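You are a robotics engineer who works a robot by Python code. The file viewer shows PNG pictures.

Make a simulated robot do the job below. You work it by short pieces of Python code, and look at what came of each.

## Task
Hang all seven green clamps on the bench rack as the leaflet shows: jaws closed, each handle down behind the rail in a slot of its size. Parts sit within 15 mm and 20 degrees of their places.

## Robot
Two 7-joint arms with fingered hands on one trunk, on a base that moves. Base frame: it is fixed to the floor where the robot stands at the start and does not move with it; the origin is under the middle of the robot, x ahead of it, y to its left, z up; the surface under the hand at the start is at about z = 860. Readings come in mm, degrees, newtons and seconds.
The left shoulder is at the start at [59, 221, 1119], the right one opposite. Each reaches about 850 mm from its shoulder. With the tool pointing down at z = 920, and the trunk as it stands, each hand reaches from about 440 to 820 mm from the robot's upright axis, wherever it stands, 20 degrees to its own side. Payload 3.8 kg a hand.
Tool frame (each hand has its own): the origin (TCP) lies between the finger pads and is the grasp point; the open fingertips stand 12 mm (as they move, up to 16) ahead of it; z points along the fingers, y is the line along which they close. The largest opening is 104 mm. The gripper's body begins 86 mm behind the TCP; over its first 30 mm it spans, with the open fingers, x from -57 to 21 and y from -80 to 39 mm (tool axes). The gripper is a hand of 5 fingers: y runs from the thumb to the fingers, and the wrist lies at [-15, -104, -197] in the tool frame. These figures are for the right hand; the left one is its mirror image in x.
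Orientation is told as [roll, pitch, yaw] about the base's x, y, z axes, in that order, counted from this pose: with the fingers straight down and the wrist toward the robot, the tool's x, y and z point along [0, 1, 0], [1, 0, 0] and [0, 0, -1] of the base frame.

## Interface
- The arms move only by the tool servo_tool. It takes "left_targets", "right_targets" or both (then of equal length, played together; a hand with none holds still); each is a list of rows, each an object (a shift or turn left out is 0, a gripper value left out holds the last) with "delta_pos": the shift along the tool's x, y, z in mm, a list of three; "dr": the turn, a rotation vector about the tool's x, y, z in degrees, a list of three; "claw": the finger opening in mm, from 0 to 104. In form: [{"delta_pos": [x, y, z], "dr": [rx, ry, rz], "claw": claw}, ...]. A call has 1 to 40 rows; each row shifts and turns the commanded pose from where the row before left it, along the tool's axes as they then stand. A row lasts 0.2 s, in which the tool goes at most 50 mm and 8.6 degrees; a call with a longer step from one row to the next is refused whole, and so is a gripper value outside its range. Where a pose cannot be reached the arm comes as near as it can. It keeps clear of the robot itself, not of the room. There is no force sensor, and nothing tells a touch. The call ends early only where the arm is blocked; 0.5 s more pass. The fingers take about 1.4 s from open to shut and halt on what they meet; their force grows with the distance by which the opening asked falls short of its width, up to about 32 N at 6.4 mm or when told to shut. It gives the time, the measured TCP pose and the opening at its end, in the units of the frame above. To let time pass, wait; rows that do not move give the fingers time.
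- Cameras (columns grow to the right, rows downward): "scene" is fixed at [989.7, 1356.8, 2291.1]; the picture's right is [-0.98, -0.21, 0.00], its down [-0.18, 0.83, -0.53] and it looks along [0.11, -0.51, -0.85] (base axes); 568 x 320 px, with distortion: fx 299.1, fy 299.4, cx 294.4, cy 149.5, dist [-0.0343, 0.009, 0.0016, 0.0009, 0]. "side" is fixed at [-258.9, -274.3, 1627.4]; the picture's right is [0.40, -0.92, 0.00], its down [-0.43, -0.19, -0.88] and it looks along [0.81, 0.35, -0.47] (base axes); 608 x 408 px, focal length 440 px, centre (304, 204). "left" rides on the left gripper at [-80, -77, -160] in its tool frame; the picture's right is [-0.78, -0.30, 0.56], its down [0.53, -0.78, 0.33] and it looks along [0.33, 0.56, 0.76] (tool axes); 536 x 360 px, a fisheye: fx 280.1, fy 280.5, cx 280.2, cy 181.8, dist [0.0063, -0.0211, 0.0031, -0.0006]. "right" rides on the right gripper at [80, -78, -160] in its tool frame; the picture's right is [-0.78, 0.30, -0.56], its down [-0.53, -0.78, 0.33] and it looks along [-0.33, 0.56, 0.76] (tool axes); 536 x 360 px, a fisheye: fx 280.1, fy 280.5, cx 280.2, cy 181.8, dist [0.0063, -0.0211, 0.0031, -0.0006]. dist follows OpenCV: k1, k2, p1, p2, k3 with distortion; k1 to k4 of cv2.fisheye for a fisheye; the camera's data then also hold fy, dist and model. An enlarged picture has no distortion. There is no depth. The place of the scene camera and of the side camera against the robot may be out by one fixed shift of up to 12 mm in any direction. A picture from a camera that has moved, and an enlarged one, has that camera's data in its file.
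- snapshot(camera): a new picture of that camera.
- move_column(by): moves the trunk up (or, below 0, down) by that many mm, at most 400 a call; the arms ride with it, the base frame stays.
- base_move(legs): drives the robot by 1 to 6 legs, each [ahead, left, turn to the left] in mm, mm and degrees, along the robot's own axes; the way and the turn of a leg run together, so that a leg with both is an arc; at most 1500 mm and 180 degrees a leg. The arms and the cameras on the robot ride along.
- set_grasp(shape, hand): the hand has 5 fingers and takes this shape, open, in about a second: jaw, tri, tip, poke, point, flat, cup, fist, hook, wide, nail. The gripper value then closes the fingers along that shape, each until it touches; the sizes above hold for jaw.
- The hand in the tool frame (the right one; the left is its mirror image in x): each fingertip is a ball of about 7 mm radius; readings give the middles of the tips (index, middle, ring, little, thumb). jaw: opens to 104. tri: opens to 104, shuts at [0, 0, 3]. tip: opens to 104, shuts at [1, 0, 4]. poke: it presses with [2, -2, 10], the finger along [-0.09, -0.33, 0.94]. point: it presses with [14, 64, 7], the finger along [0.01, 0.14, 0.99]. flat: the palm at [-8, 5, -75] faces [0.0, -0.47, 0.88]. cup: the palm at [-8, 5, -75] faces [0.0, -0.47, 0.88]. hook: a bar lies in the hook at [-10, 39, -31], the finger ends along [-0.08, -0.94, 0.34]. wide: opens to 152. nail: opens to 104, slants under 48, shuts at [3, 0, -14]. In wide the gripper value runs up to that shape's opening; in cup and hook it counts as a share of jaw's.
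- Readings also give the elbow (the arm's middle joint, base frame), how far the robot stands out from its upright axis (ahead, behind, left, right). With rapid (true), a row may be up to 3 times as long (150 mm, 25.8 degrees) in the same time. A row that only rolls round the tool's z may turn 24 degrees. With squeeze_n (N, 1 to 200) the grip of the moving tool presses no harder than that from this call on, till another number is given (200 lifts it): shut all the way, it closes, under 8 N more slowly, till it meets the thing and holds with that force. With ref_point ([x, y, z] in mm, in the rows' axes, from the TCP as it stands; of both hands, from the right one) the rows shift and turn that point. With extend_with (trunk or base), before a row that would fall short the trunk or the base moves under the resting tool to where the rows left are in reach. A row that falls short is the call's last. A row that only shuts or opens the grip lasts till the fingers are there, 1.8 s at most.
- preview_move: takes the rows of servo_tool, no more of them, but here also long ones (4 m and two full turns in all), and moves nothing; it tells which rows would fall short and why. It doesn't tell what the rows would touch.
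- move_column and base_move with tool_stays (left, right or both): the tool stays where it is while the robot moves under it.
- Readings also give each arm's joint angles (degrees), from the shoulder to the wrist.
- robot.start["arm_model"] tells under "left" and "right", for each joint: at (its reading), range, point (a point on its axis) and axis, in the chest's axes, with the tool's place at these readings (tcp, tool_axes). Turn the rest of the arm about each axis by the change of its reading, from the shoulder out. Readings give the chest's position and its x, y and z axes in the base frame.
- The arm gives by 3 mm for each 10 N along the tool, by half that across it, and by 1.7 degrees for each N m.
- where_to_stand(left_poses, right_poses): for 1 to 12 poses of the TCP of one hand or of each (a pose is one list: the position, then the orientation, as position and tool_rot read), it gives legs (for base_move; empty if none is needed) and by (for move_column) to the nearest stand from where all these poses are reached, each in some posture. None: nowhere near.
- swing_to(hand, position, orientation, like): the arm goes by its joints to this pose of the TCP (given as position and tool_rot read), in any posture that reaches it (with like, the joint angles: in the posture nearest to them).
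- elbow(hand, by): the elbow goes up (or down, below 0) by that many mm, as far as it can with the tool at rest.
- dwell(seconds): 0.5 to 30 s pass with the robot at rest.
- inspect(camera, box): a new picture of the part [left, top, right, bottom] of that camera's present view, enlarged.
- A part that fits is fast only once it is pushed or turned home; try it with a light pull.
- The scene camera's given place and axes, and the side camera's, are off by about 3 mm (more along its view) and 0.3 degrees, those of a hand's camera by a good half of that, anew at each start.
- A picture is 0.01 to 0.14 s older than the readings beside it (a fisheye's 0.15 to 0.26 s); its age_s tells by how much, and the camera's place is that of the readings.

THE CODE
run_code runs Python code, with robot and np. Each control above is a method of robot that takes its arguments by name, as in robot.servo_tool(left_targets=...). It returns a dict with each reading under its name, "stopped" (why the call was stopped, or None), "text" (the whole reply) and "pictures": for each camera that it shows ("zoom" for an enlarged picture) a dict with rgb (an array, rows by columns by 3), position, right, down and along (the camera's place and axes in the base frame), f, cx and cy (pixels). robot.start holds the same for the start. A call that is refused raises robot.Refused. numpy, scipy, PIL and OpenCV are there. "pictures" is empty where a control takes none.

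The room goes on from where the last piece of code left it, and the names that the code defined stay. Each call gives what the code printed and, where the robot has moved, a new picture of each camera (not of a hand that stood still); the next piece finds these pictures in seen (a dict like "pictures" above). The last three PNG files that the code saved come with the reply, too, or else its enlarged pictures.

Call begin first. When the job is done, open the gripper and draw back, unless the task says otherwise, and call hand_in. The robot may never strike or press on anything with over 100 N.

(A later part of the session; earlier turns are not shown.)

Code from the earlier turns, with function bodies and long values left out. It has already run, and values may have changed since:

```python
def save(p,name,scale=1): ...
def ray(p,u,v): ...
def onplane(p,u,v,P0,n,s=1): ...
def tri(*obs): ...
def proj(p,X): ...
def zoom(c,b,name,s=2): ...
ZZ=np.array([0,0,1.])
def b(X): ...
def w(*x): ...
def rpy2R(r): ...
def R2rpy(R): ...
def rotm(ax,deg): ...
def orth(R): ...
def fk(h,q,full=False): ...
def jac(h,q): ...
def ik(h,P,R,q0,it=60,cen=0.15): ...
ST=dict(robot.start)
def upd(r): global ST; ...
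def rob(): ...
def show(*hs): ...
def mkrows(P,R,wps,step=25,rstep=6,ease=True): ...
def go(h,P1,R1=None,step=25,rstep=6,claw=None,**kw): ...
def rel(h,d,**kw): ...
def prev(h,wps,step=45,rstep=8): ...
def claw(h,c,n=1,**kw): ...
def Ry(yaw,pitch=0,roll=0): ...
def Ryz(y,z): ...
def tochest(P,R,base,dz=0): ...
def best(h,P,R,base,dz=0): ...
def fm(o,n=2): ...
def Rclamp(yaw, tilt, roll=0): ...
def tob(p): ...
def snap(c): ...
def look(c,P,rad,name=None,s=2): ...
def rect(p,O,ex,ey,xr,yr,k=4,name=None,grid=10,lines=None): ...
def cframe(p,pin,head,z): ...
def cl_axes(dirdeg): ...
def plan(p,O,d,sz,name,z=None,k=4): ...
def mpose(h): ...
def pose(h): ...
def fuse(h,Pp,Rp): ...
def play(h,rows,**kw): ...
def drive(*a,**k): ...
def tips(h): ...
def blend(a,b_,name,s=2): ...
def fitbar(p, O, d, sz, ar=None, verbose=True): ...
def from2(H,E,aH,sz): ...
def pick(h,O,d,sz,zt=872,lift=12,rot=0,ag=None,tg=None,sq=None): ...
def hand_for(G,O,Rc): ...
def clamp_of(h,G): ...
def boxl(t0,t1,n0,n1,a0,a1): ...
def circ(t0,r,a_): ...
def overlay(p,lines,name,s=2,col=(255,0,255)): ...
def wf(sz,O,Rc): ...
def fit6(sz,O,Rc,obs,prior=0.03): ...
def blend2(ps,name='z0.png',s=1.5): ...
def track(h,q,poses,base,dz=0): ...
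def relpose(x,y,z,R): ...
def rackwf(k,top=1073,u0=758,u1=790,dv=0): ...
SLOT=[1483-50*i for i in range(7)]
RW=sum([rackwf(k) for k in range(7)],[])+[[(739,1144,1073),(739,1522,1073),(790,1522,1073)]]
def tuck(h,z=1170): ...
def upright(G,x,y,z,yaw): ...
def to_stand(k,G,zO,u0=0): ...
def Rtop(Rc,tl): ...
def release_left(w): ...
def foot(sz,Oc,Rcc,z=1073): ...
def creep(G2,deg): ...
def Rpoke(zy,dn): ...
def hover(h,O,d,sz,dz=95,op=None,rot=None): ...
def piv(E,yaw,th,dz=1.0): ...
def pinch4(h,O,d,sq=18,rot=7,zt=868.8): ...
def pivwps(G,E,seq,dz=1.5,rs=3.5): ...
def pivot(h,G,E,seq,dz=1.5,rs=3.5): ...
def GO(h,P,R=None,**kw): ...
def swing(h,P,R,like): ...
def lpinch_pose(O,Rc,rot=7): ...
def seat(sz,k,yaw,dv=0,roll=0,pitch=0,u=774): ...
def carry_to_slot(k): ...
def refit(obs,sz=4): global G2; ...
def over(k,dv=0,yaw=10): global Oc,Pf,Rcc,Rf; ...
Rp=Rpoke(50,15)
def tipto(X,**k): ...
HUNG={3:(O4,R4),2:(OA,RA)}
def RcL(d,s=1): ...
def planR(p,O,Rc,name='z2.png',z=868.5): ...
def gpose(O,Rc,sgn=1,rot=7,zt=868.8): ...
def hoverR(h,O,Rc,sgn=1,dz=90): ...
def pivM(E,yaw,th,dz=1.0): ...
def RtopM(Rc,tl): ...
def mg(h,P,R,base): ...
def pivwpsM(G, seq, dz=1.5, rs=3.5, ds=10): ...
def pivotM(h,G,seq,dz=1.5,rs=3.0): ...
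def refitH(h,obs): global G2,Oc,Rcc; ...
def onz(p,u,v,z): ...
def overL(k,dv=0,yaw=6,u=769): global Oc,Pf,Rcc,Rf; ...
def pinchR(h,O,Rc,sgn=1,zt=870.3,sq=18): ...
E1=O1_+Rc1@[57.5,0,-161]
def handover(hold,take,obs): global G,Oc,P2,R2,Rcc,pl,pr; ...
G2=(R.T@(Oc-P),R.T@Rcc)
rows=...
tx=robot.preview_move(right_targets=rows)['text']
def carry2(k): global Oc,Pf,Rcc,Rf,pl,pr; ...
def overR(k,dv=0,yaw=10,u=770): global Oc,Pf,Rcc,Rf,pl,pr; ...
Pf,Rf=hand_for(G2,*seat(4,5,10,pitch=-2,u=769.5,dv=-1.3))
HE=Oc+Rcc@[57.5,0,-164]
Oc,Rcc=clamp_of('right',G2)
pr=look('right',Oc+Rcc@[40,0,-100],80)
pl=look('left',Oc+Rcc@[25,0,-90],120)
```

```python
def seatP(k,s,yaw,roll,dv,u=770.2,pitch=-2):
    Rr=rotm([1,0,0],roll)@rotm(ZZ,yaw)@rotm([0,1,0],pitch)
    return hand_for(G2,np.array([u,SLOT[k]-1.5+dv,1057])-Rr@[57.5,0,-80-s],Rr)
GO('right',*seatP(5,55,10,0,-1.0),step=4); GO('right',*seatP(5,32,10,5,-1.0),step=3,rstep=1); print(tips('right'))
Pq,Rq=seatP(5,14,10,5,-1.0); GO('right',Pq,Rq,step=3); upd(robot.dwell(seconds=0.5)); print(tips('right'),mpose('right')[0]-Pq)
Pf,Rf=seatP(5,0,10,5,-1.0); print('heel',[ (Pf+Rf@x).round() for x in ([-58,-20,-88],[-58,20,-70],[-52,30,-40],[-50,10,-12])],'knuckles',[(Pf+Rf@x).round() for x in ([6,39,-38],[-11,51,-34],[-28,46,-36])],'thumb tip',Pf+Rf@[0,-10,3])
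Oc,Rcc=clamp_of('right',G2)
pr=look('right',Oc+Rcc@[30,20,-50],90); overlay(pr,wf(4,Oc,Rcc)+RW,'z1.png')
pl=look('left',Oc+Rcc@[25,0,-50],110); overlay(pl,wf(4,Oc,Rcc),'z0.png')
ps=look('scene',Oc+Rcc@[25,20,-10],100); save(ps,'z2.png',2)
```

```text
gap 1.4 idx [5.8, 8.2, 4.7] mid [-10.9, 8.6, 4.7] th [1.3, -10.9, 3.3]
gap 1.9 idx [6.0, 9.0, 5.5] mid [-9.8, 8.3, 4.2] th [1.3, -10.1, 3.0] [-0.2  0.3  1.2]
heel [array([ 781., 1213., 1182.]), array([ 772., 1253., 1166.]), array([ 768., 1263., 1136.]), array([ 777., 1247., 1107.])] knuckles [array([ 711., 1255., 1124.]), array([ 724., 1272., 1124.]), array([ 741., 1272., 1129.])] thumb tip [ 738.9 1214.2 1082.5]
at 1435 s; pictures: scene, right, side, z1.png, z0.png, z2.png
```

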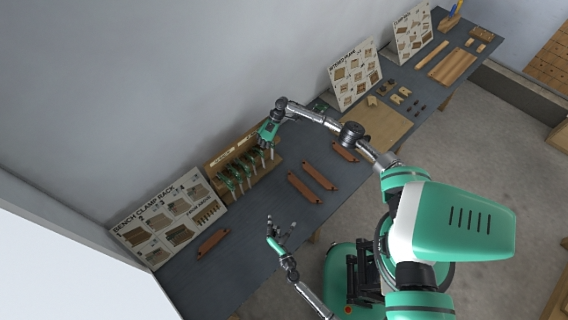

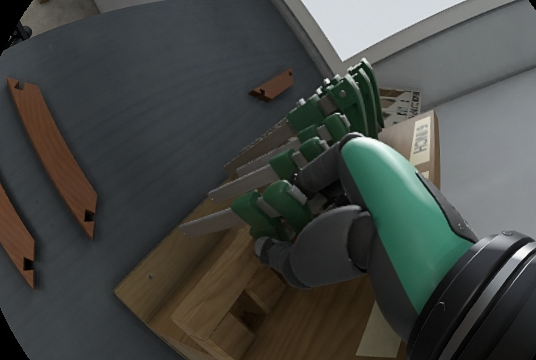

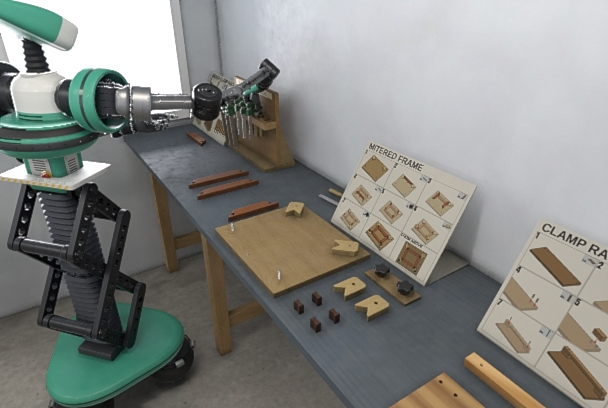

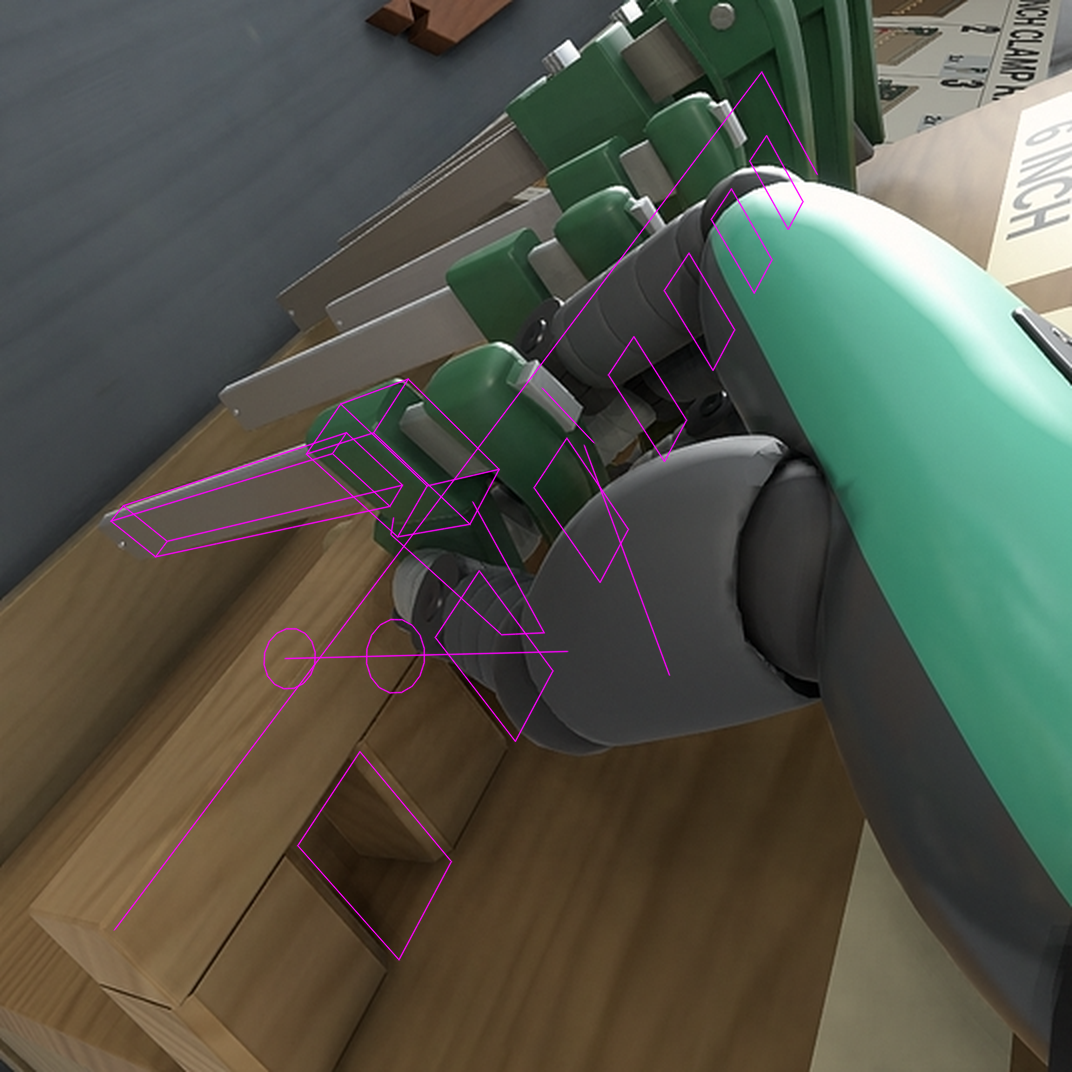

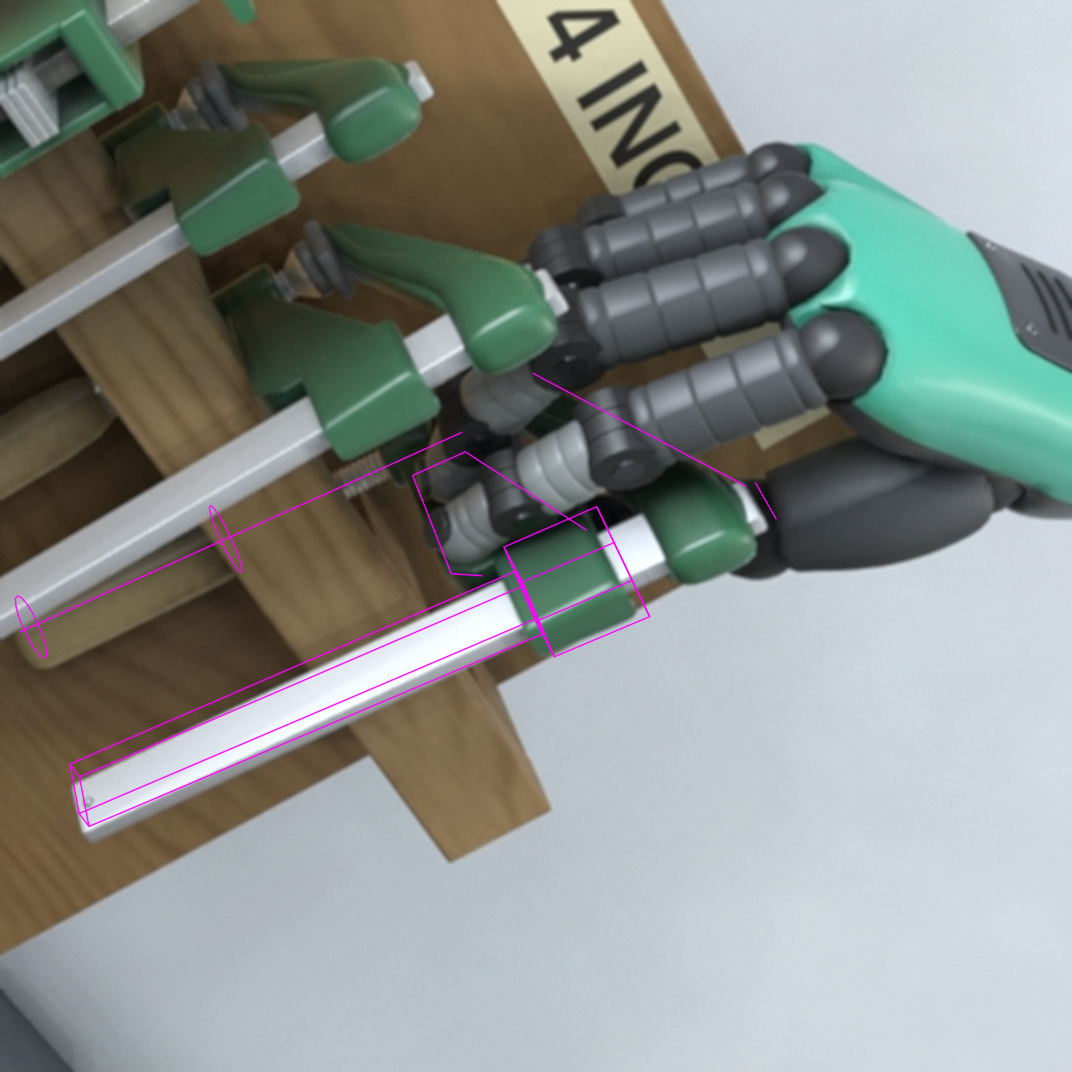

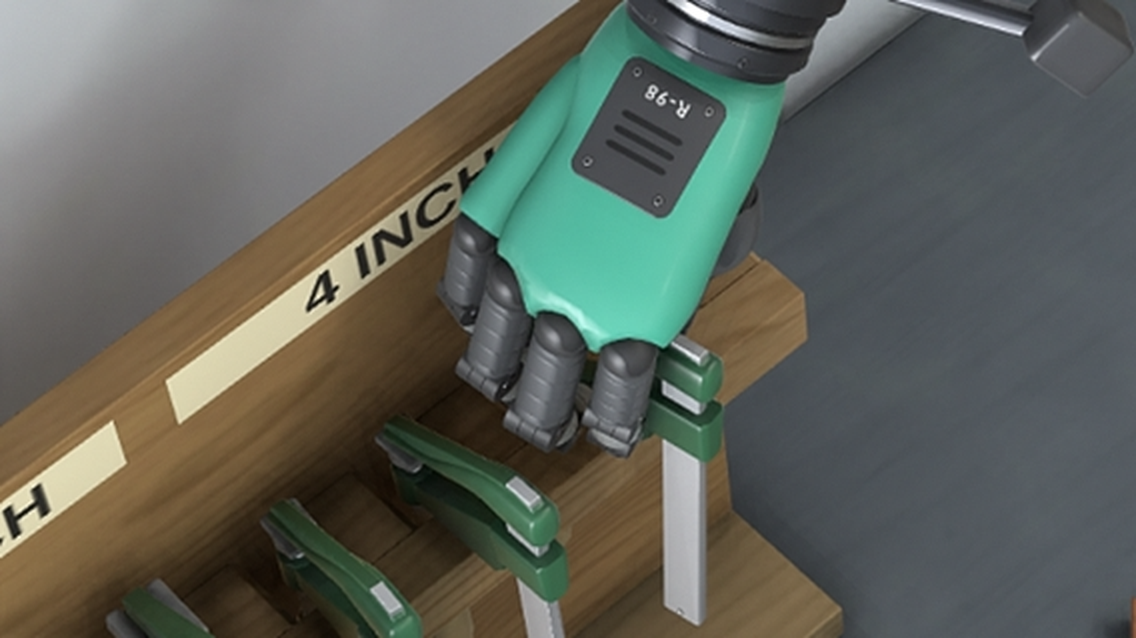

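```python
Pf,Rf=seatP(5,-0.5,8,4,-0.5); GO('right',Pf,Rf,step=2,rstep=0.5); upd(robot.dwell(seconds=0.5)); print(tips('right'),mpose('right')[0]-Pf)
Oc,Rcc=clamp_of('right',G2); pl=look('left',Oc+Rcc@[25,0,-50],110); overlay(pl,wf(4,Oc,Rcc),'z2.png')
claw('right',10,n=3,squeeze_n=200); print(tips('right')); claw('right',15,n=3); upd(robot.dwell(seconds=0.5)); print(tips('right'))
pr=look('right',Oc+Rcc@[30,20,-50],90); overlay(pr,wf(4,Oc,Rcc)+RW,'z1.png')
pl=look('left',Oc+Rcc@[25,0,-50],110); overlay(pl,wf(4,Oc,Rcc),'z0.png')
```

```text
gap 2.5 idx [5.8, 8.5, 3.5] mid [-10.3, 7.9, 3.9] th [-0.3, -11.1, 3.5] [ 0.1 -0.6  1.7]
gap 11.0 idx [6.1, 11.3, 4.7] mid [-9.5, 12.9, 3.5] th [-1.4, -13.5, 3.3]
gap 16.3 idx [5.9, 13.8, 4.0] mid [-10.2, 14.3, 4.3] th [0.0, -17.1, 2.4]
at 1441 s; pictures: scene, right, side, z2.png, z1.png, z0.png
```

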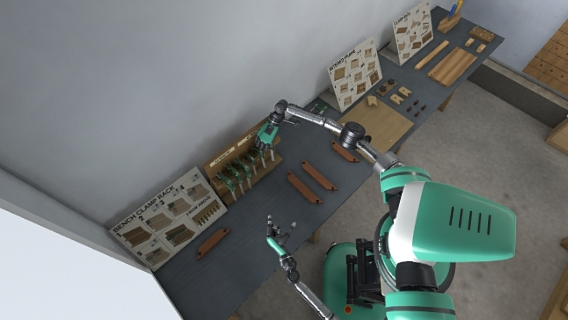

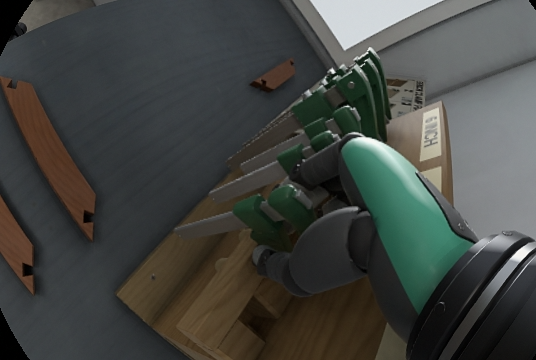

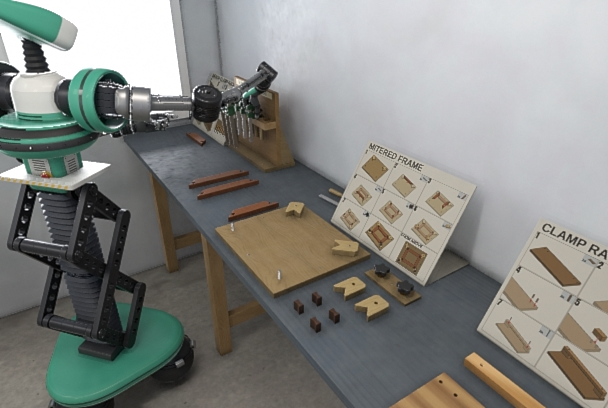

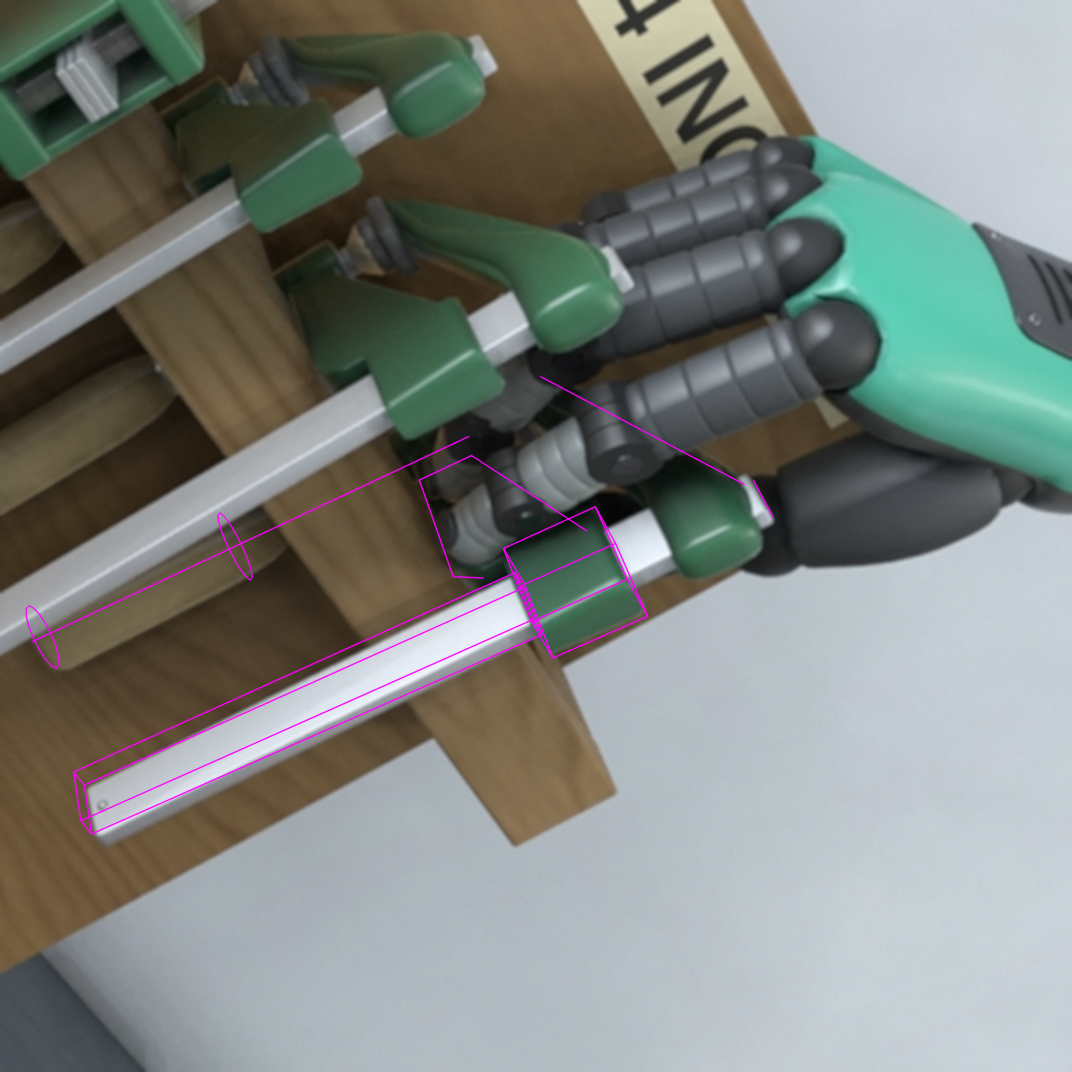

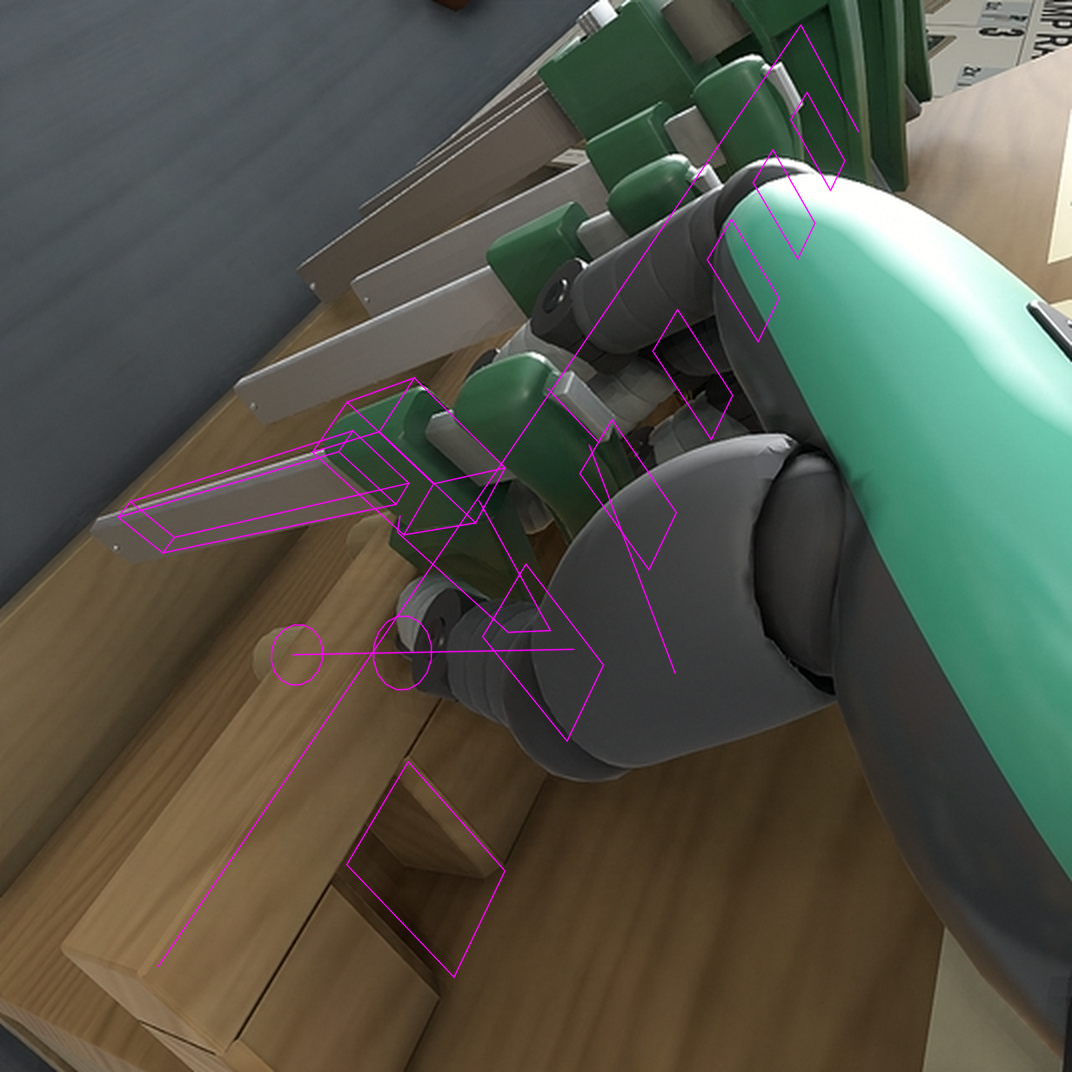

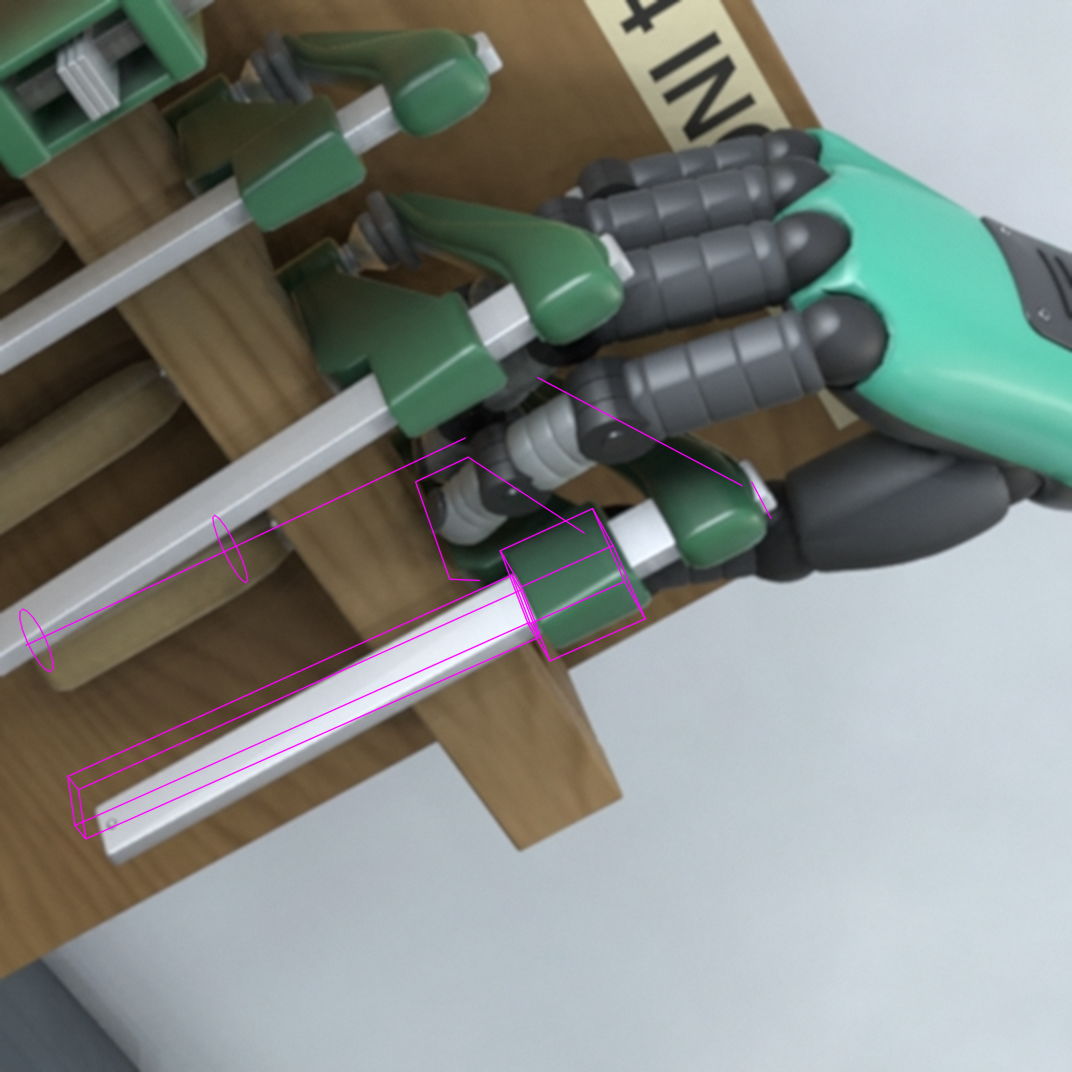

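```python
P,R=pose('right'); z=R[:,2]; dd=np.array([-z[0],0,-z[2]]); print(z)
GO('right',P+13*dd,R,step=2.5); print(tips('right'))
GO('right',P+24*dd+[0,2,0],R,step=2.5); claw('right',19,n=2); upd(robot.dwell(seconds=0.5)); print(tips('right'))
pl=look('left',Oc+Rcc@[25,0,-50],110); overlay(pl,wf(4,Oc,Rcc),'z2.png')
GO('right',P+52*dd+[0,3,0],R,step=3); GO('right',P+78*dd+[0,3,0],R,step=6); GO('right',P+78*dd+[-90,-40,10],R,step=12); upd(robot.dwell(seconds=0.5))
pr=look('right',[735,1260,1080],110); overlay(pr,wf(4,Oc,Rcc),'z1.png')
pl=look('left',[735,1260,1060],115); overlay(pl,wf(4,Oc,Rcc),'z0.png')
```

```text
[ 0.2  0.1 -1. ]
gap 15.0 idx [5.9, 13.8, 4.0] mid [-10.2, 14.3, 4.3] th [0.5, -14.5, 2.9]
gap 18.2 idx [5.7, 16.0, 4.4] mid [-11.4, 16.6, 3.9] th [1.0, -17.6, 3.7]
at 1453 s; pictures: scene, right, side, z2.png, z1.png, z0.png
```

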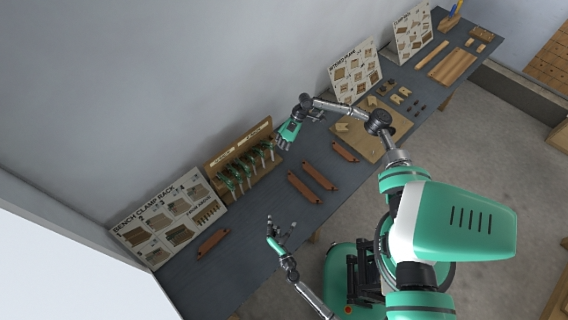

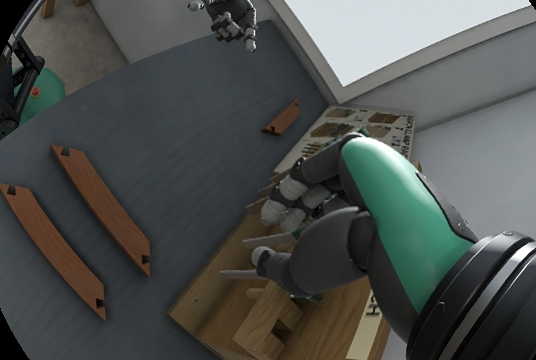

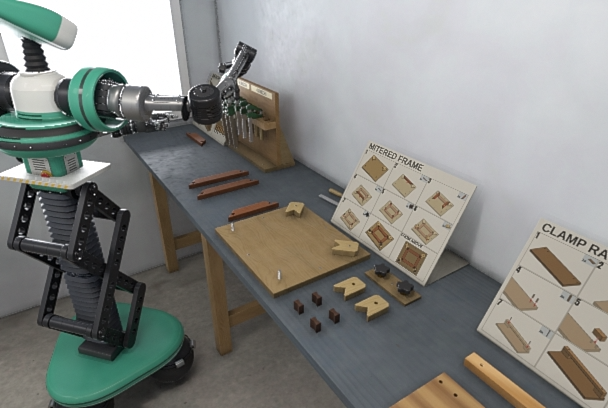

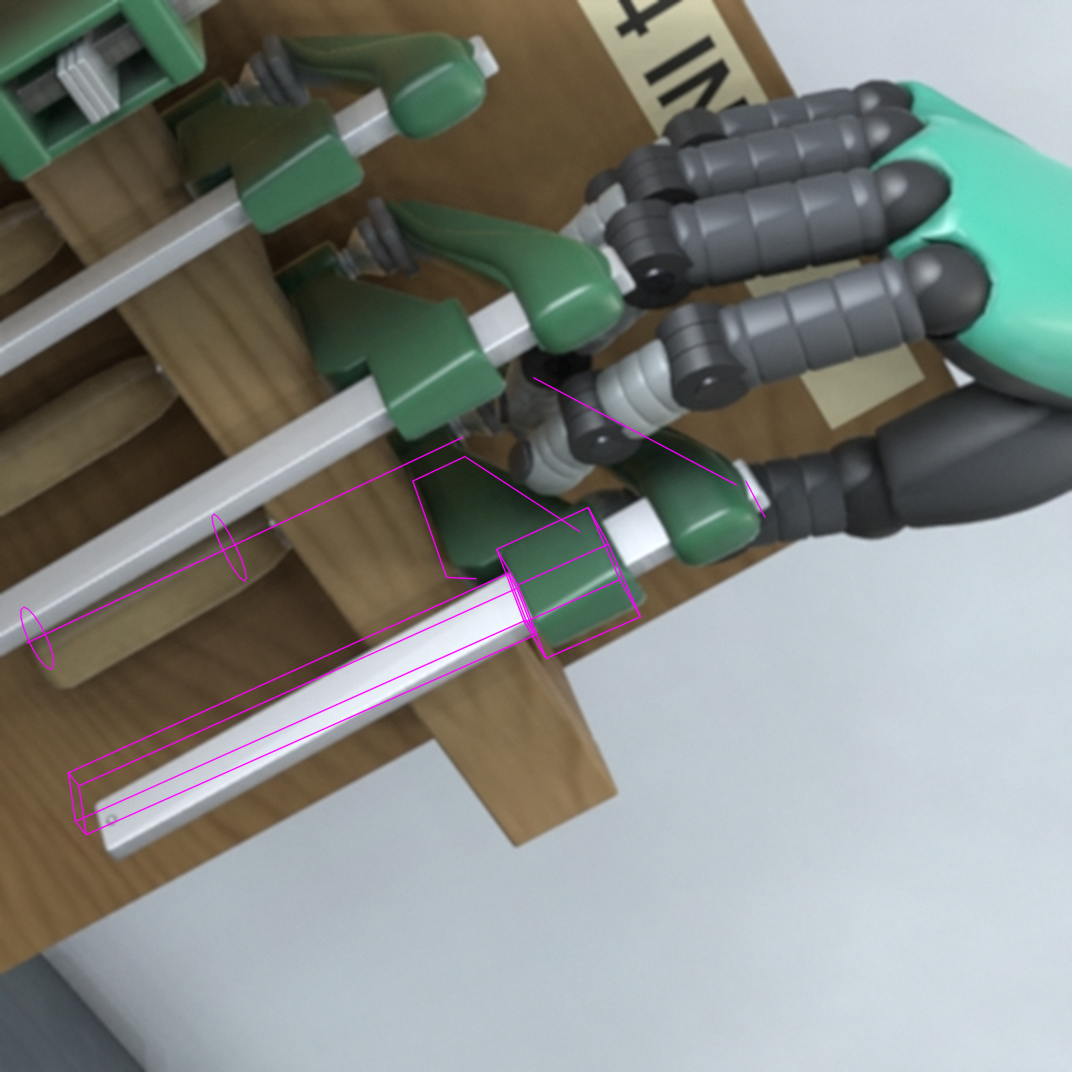

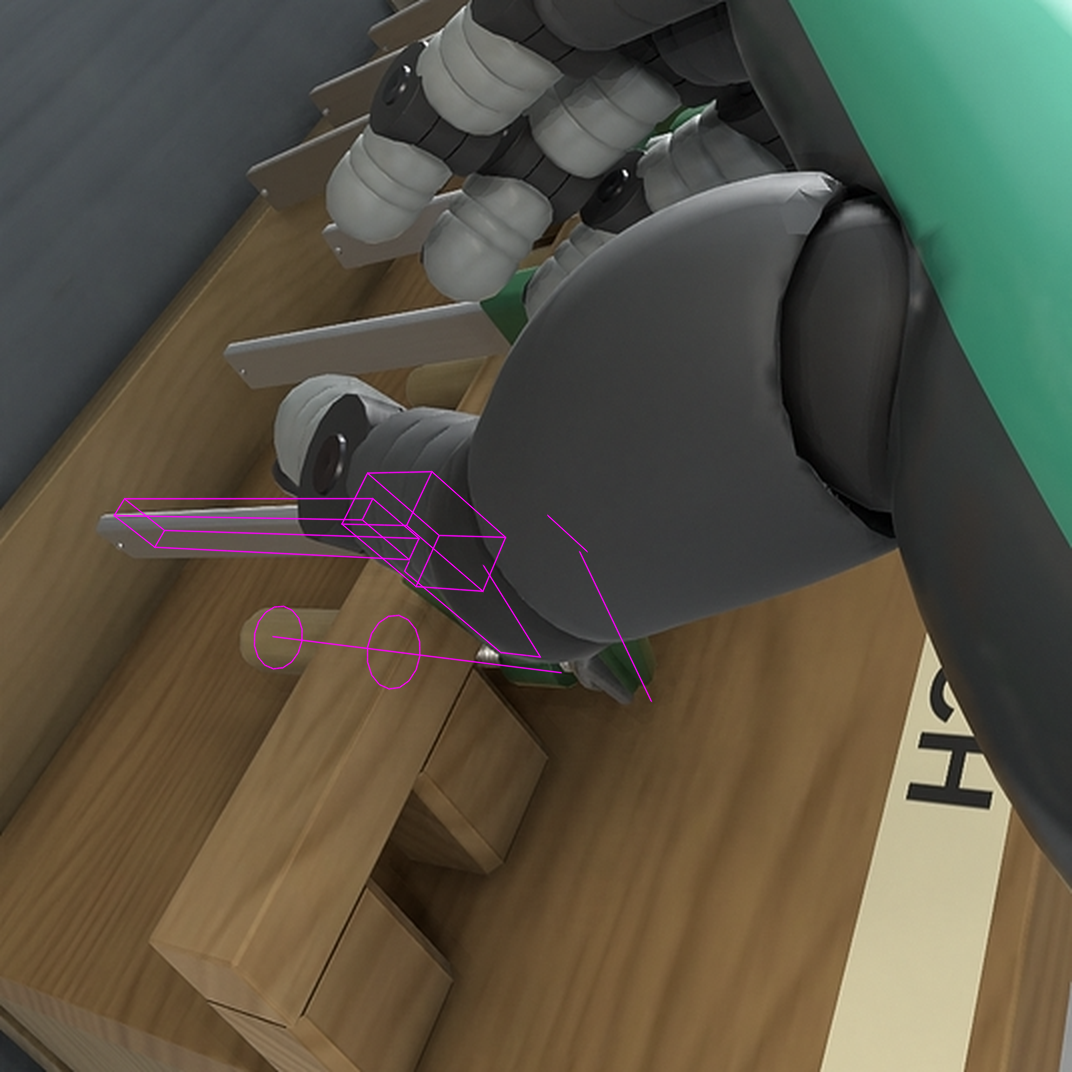

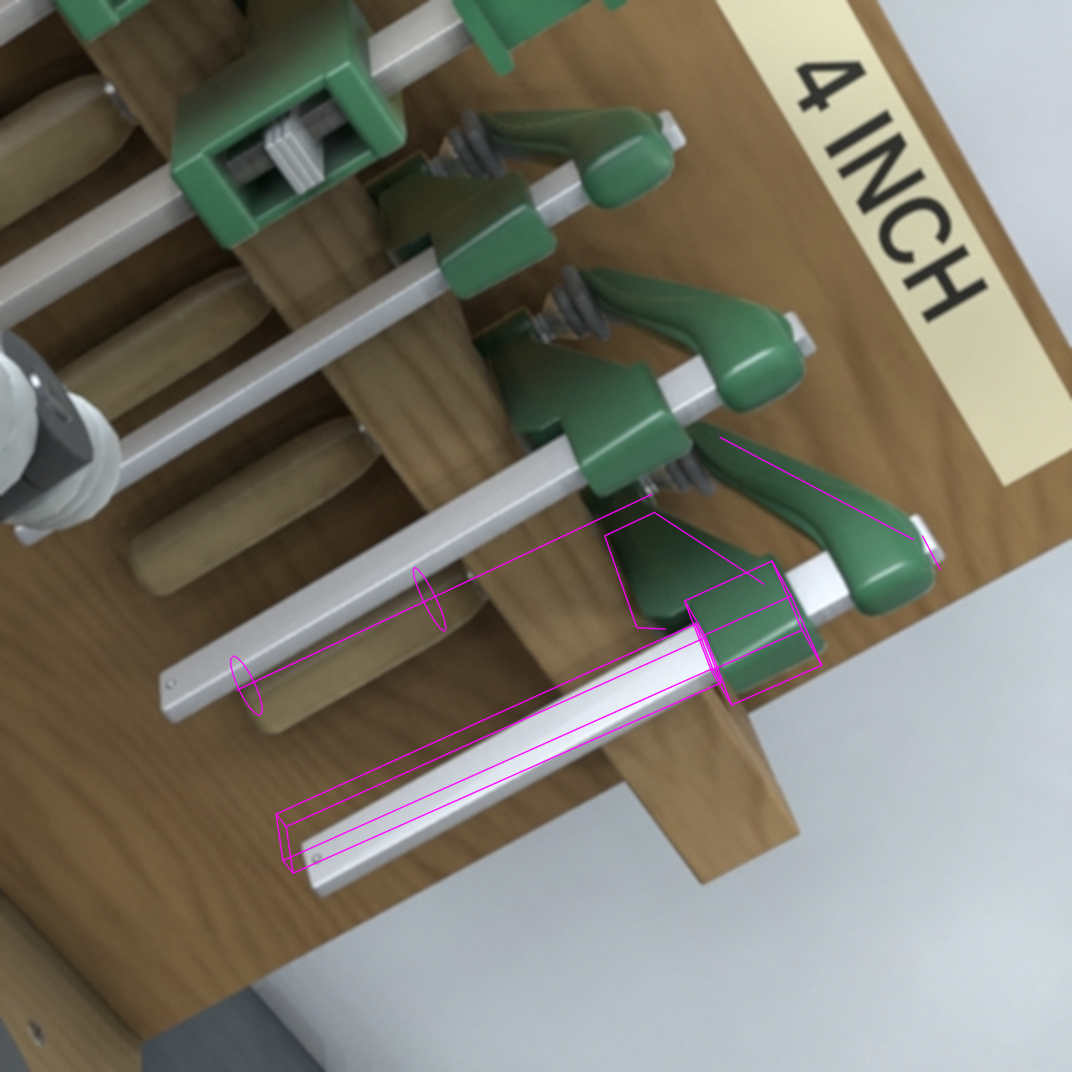

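```python
P,R=pose('right'); GO('right',[540,1110,1200],R,step=20); upd(robot.set_grasp(shape='poke',hand='right'))
print([(round(m),np.round(q).astype(int).tolist()) for m,q in best('right',np.array([540,1090,1190]),Rp,rob())],[(round(m),np.round(q).astype(int).tolist()) for m,q in best('right',np.array([711,1215,1095]),Rp,rob())])
r=swing('right',[540,1090,1190],Rp,[-20,60,40,115,-35,70,25]); print(r['stopped']); show()
GO('right',[610,1140,1120],Rp,step=20); upd(robot.dwell(seconds=0.5)); show()
pr=look('right',[735,1235,1060],110); overlay(pr,wf(4,Oc,Rcc),'z1.png')
pl=look('left',[735,1260,1060],115); overlay(pl,wf(4,Oc,Rcc),'z0.png')
```

```text
[(27, [-33, 39, 65, 117, -54, 81, 45]), (22, [-17, 32, 63, 117, 115, -93, -128])] [(59, [12, 75, -17, 75, -24, 56, 10]), (40, [12, 46, 18, 75, -70, 75, 29]), (23, [18, 36, 27, 76, 96, -85, -149]), (18, [-48, 113, 4, 75, 38, 60, -25])]
None
t 1463.2 robot [   1.9 1193.6   41. ] chest [ -16.8 1180.9 1281.5] travel [-351.0, 105.0] out [534.0, 358.0, 378.0, 627.0]
left [ 430.6 1423.3 1070.1] rpy [-94.9  -0.1  30. ] gap 94.8 q [ 25.  20. -42.  91. 117. -24.   8.] elbow [ -85. 1520. 1030.]
right [ 539.8 1091.4 1190.2] rpy [-75.2  -0.  139.9] gap 0.0 q [-52.  46.  71. 117. -40.  69.  34.] elbow [ 204.  775. 1162.]
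t 1465.6 robot [   1.9 1193.6   41. ] chest [ -16.2 1179.1 1280.4] travel [-351.0, 105.0] out [534.0, 358.0, 379.0, 636.0]
left [ 430.6 1423.3 1070.1] rpy [-94.9  -0.1  30. ] gap 94.8 q [ 25.  20. -42.  92. 117. -24.   8.] elbow [ -86. 1521. 1030.]
right [ 610.  1139.2 1119.5] rpy [-74.9  -0.  140. ] gap 0.0 q [-39.  57.  48. 102. -41.  62.  24.] elbow [ 267.  795. 1159.]
at 1466 s; pictures: scene, right, side, z1.png, z0.png
```

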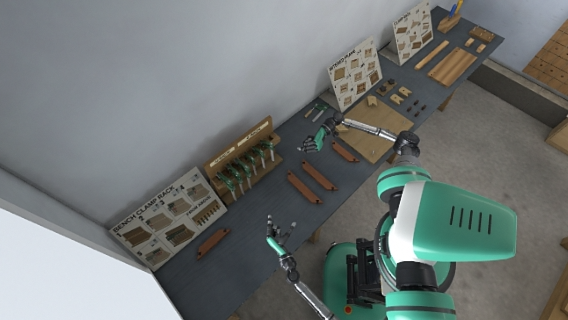

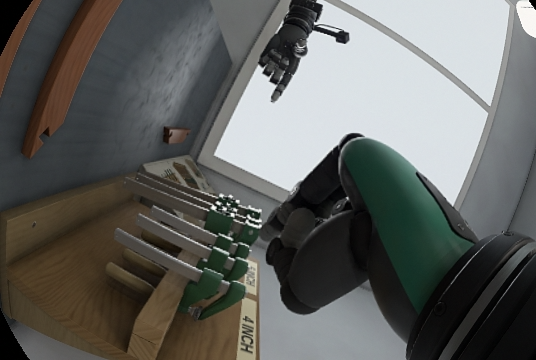

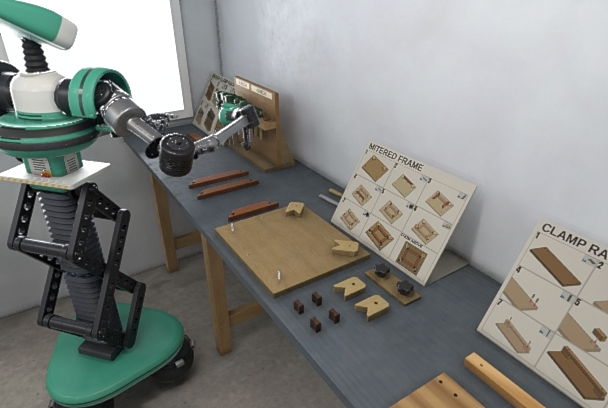

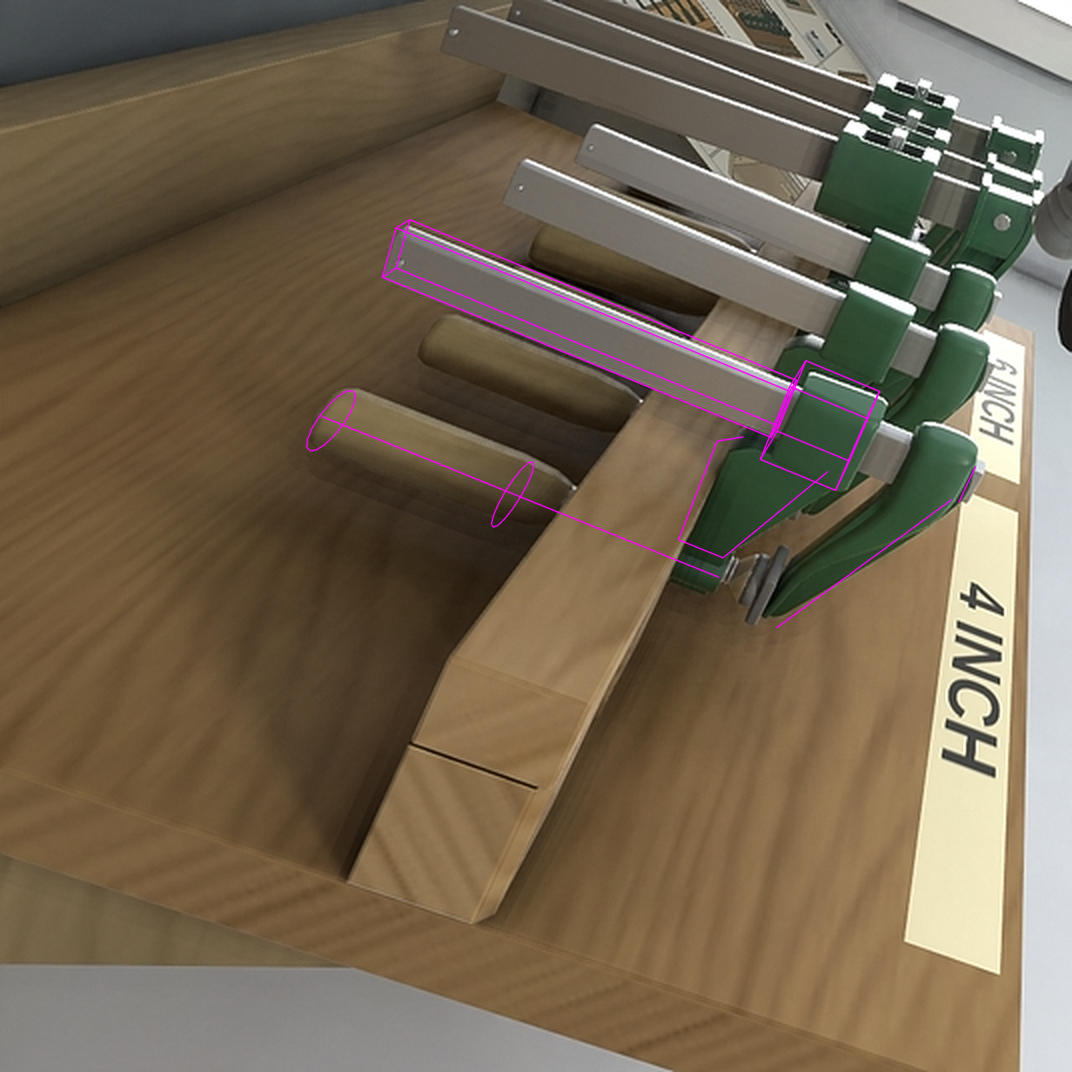

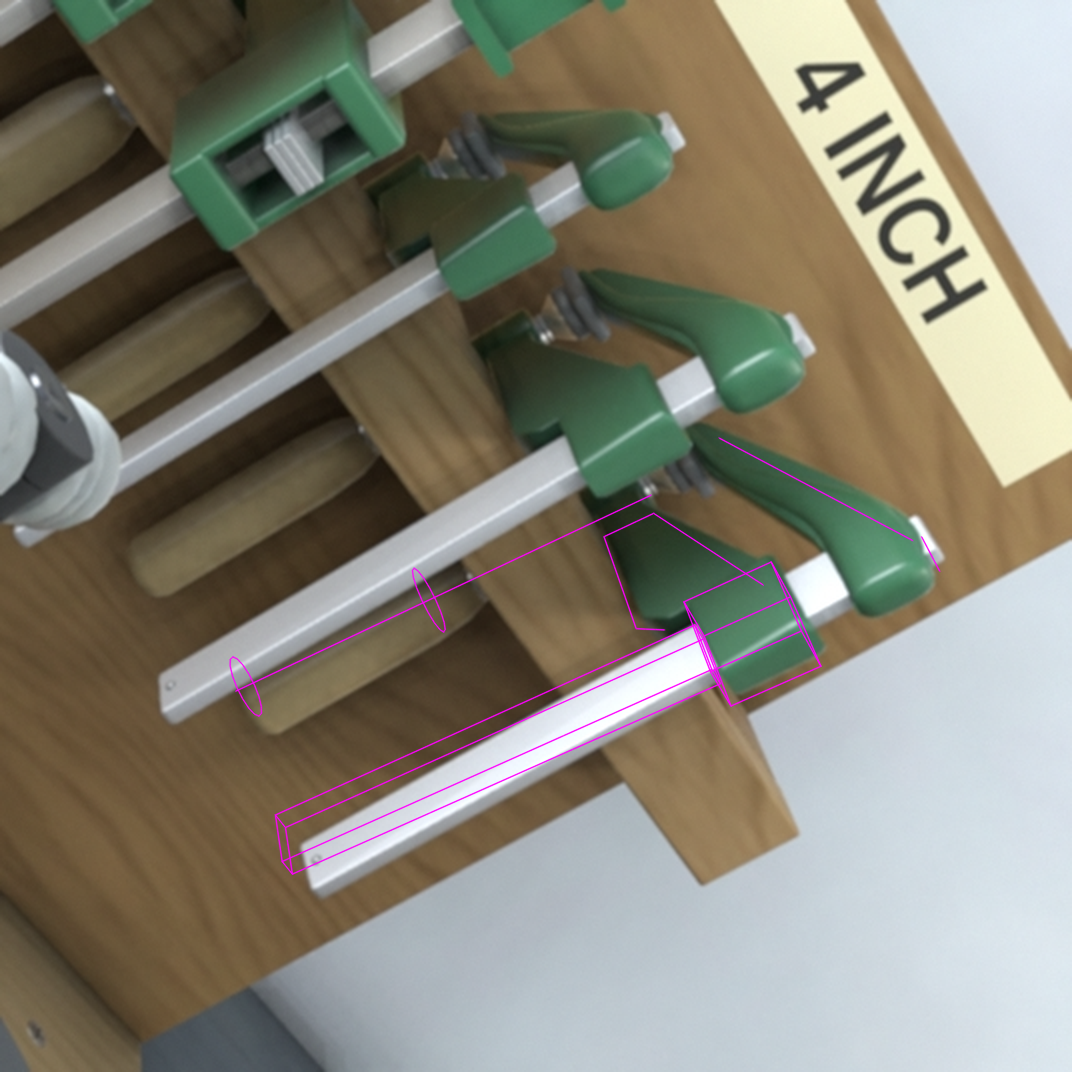

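```python
O6,R6=fit6(4,Oc,Rcc,[(pr,'top',977,483),(pr,'pin-',401,262),(pr,'pad',768,587),(pr,'hc',338,421),(pl,'top',929,540),(pl,'pin+',316,858),(pl,'hc',268,706)],prior=0.02)
O5,R5=fit6(4,*HUNG[4],[(pr,'pin-',520,188),(pr,'hc',437,342),(pl,'top',800,336),(pl,'pin+',170,684),(pl,'hc',152,569),(pl,'pad',588,303)],prior=0.02)
print(O6+R6@[57.5,0,-64],O5+R5@[57.5,0,-64])
```

```text
O [ 710.  1219.3 1137.6] rpy [ 0.5 -0.9 10. ] res [0.6 0.2 1.2 0.8 1.1 1.2 0.4]
O [ 707.8 1281.4 1136.6] rpy [-0.5 -1.5  0.9] res [1.  0.5 0.7 0.5 1.  1.1]
[ 767.5 1230.  1074.5] [ 766.9 1281.8 1074.2]
at 1466 s; pictures: none, as the robot has not moved
```

```python
tipr=np.array(ST['right_fingertips'][0]); Cp=O6+R6@[21,-10.5,-49]; print(Cp)
tipto(Cp+[-50,-45,10],step=15); tipto(Cp+[0,-10,0],step=8); upd(robot.dwell(seconds=0.5))
tipto(Cp+[0,8,0],step=2); upd(robot.dwell(seconds=0.5)); print(ST['right_fingertips'][0],pose('right')[0]+Rp@tipr-Cp)
pl=look('left',Cp+[0,10,0],80); overlay(pl,wf(4,O6,R6),'z2.png')
tipto(Cp+[-3,-10,0],step=4); tipto(Cp+[-110,-70,28],step=12); upd(robot.dwell(seconds=0.5))
pr=look('right',[735,1235,1060],110); overlay(pr,wf(4,O6,R6),'z1.png')
pl=look('left',[735,1260,1060],115); overlay(pl,wf(4,O6,R6),'z0.png')
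```

```text
[ 733.1 1213.1 1088.8]
[2.8, -2.0, 2.5] [-0.1  8.   0.4]
at 1478 s; pictures: scene, right, side, z2.png, z1.png, z0.png
```

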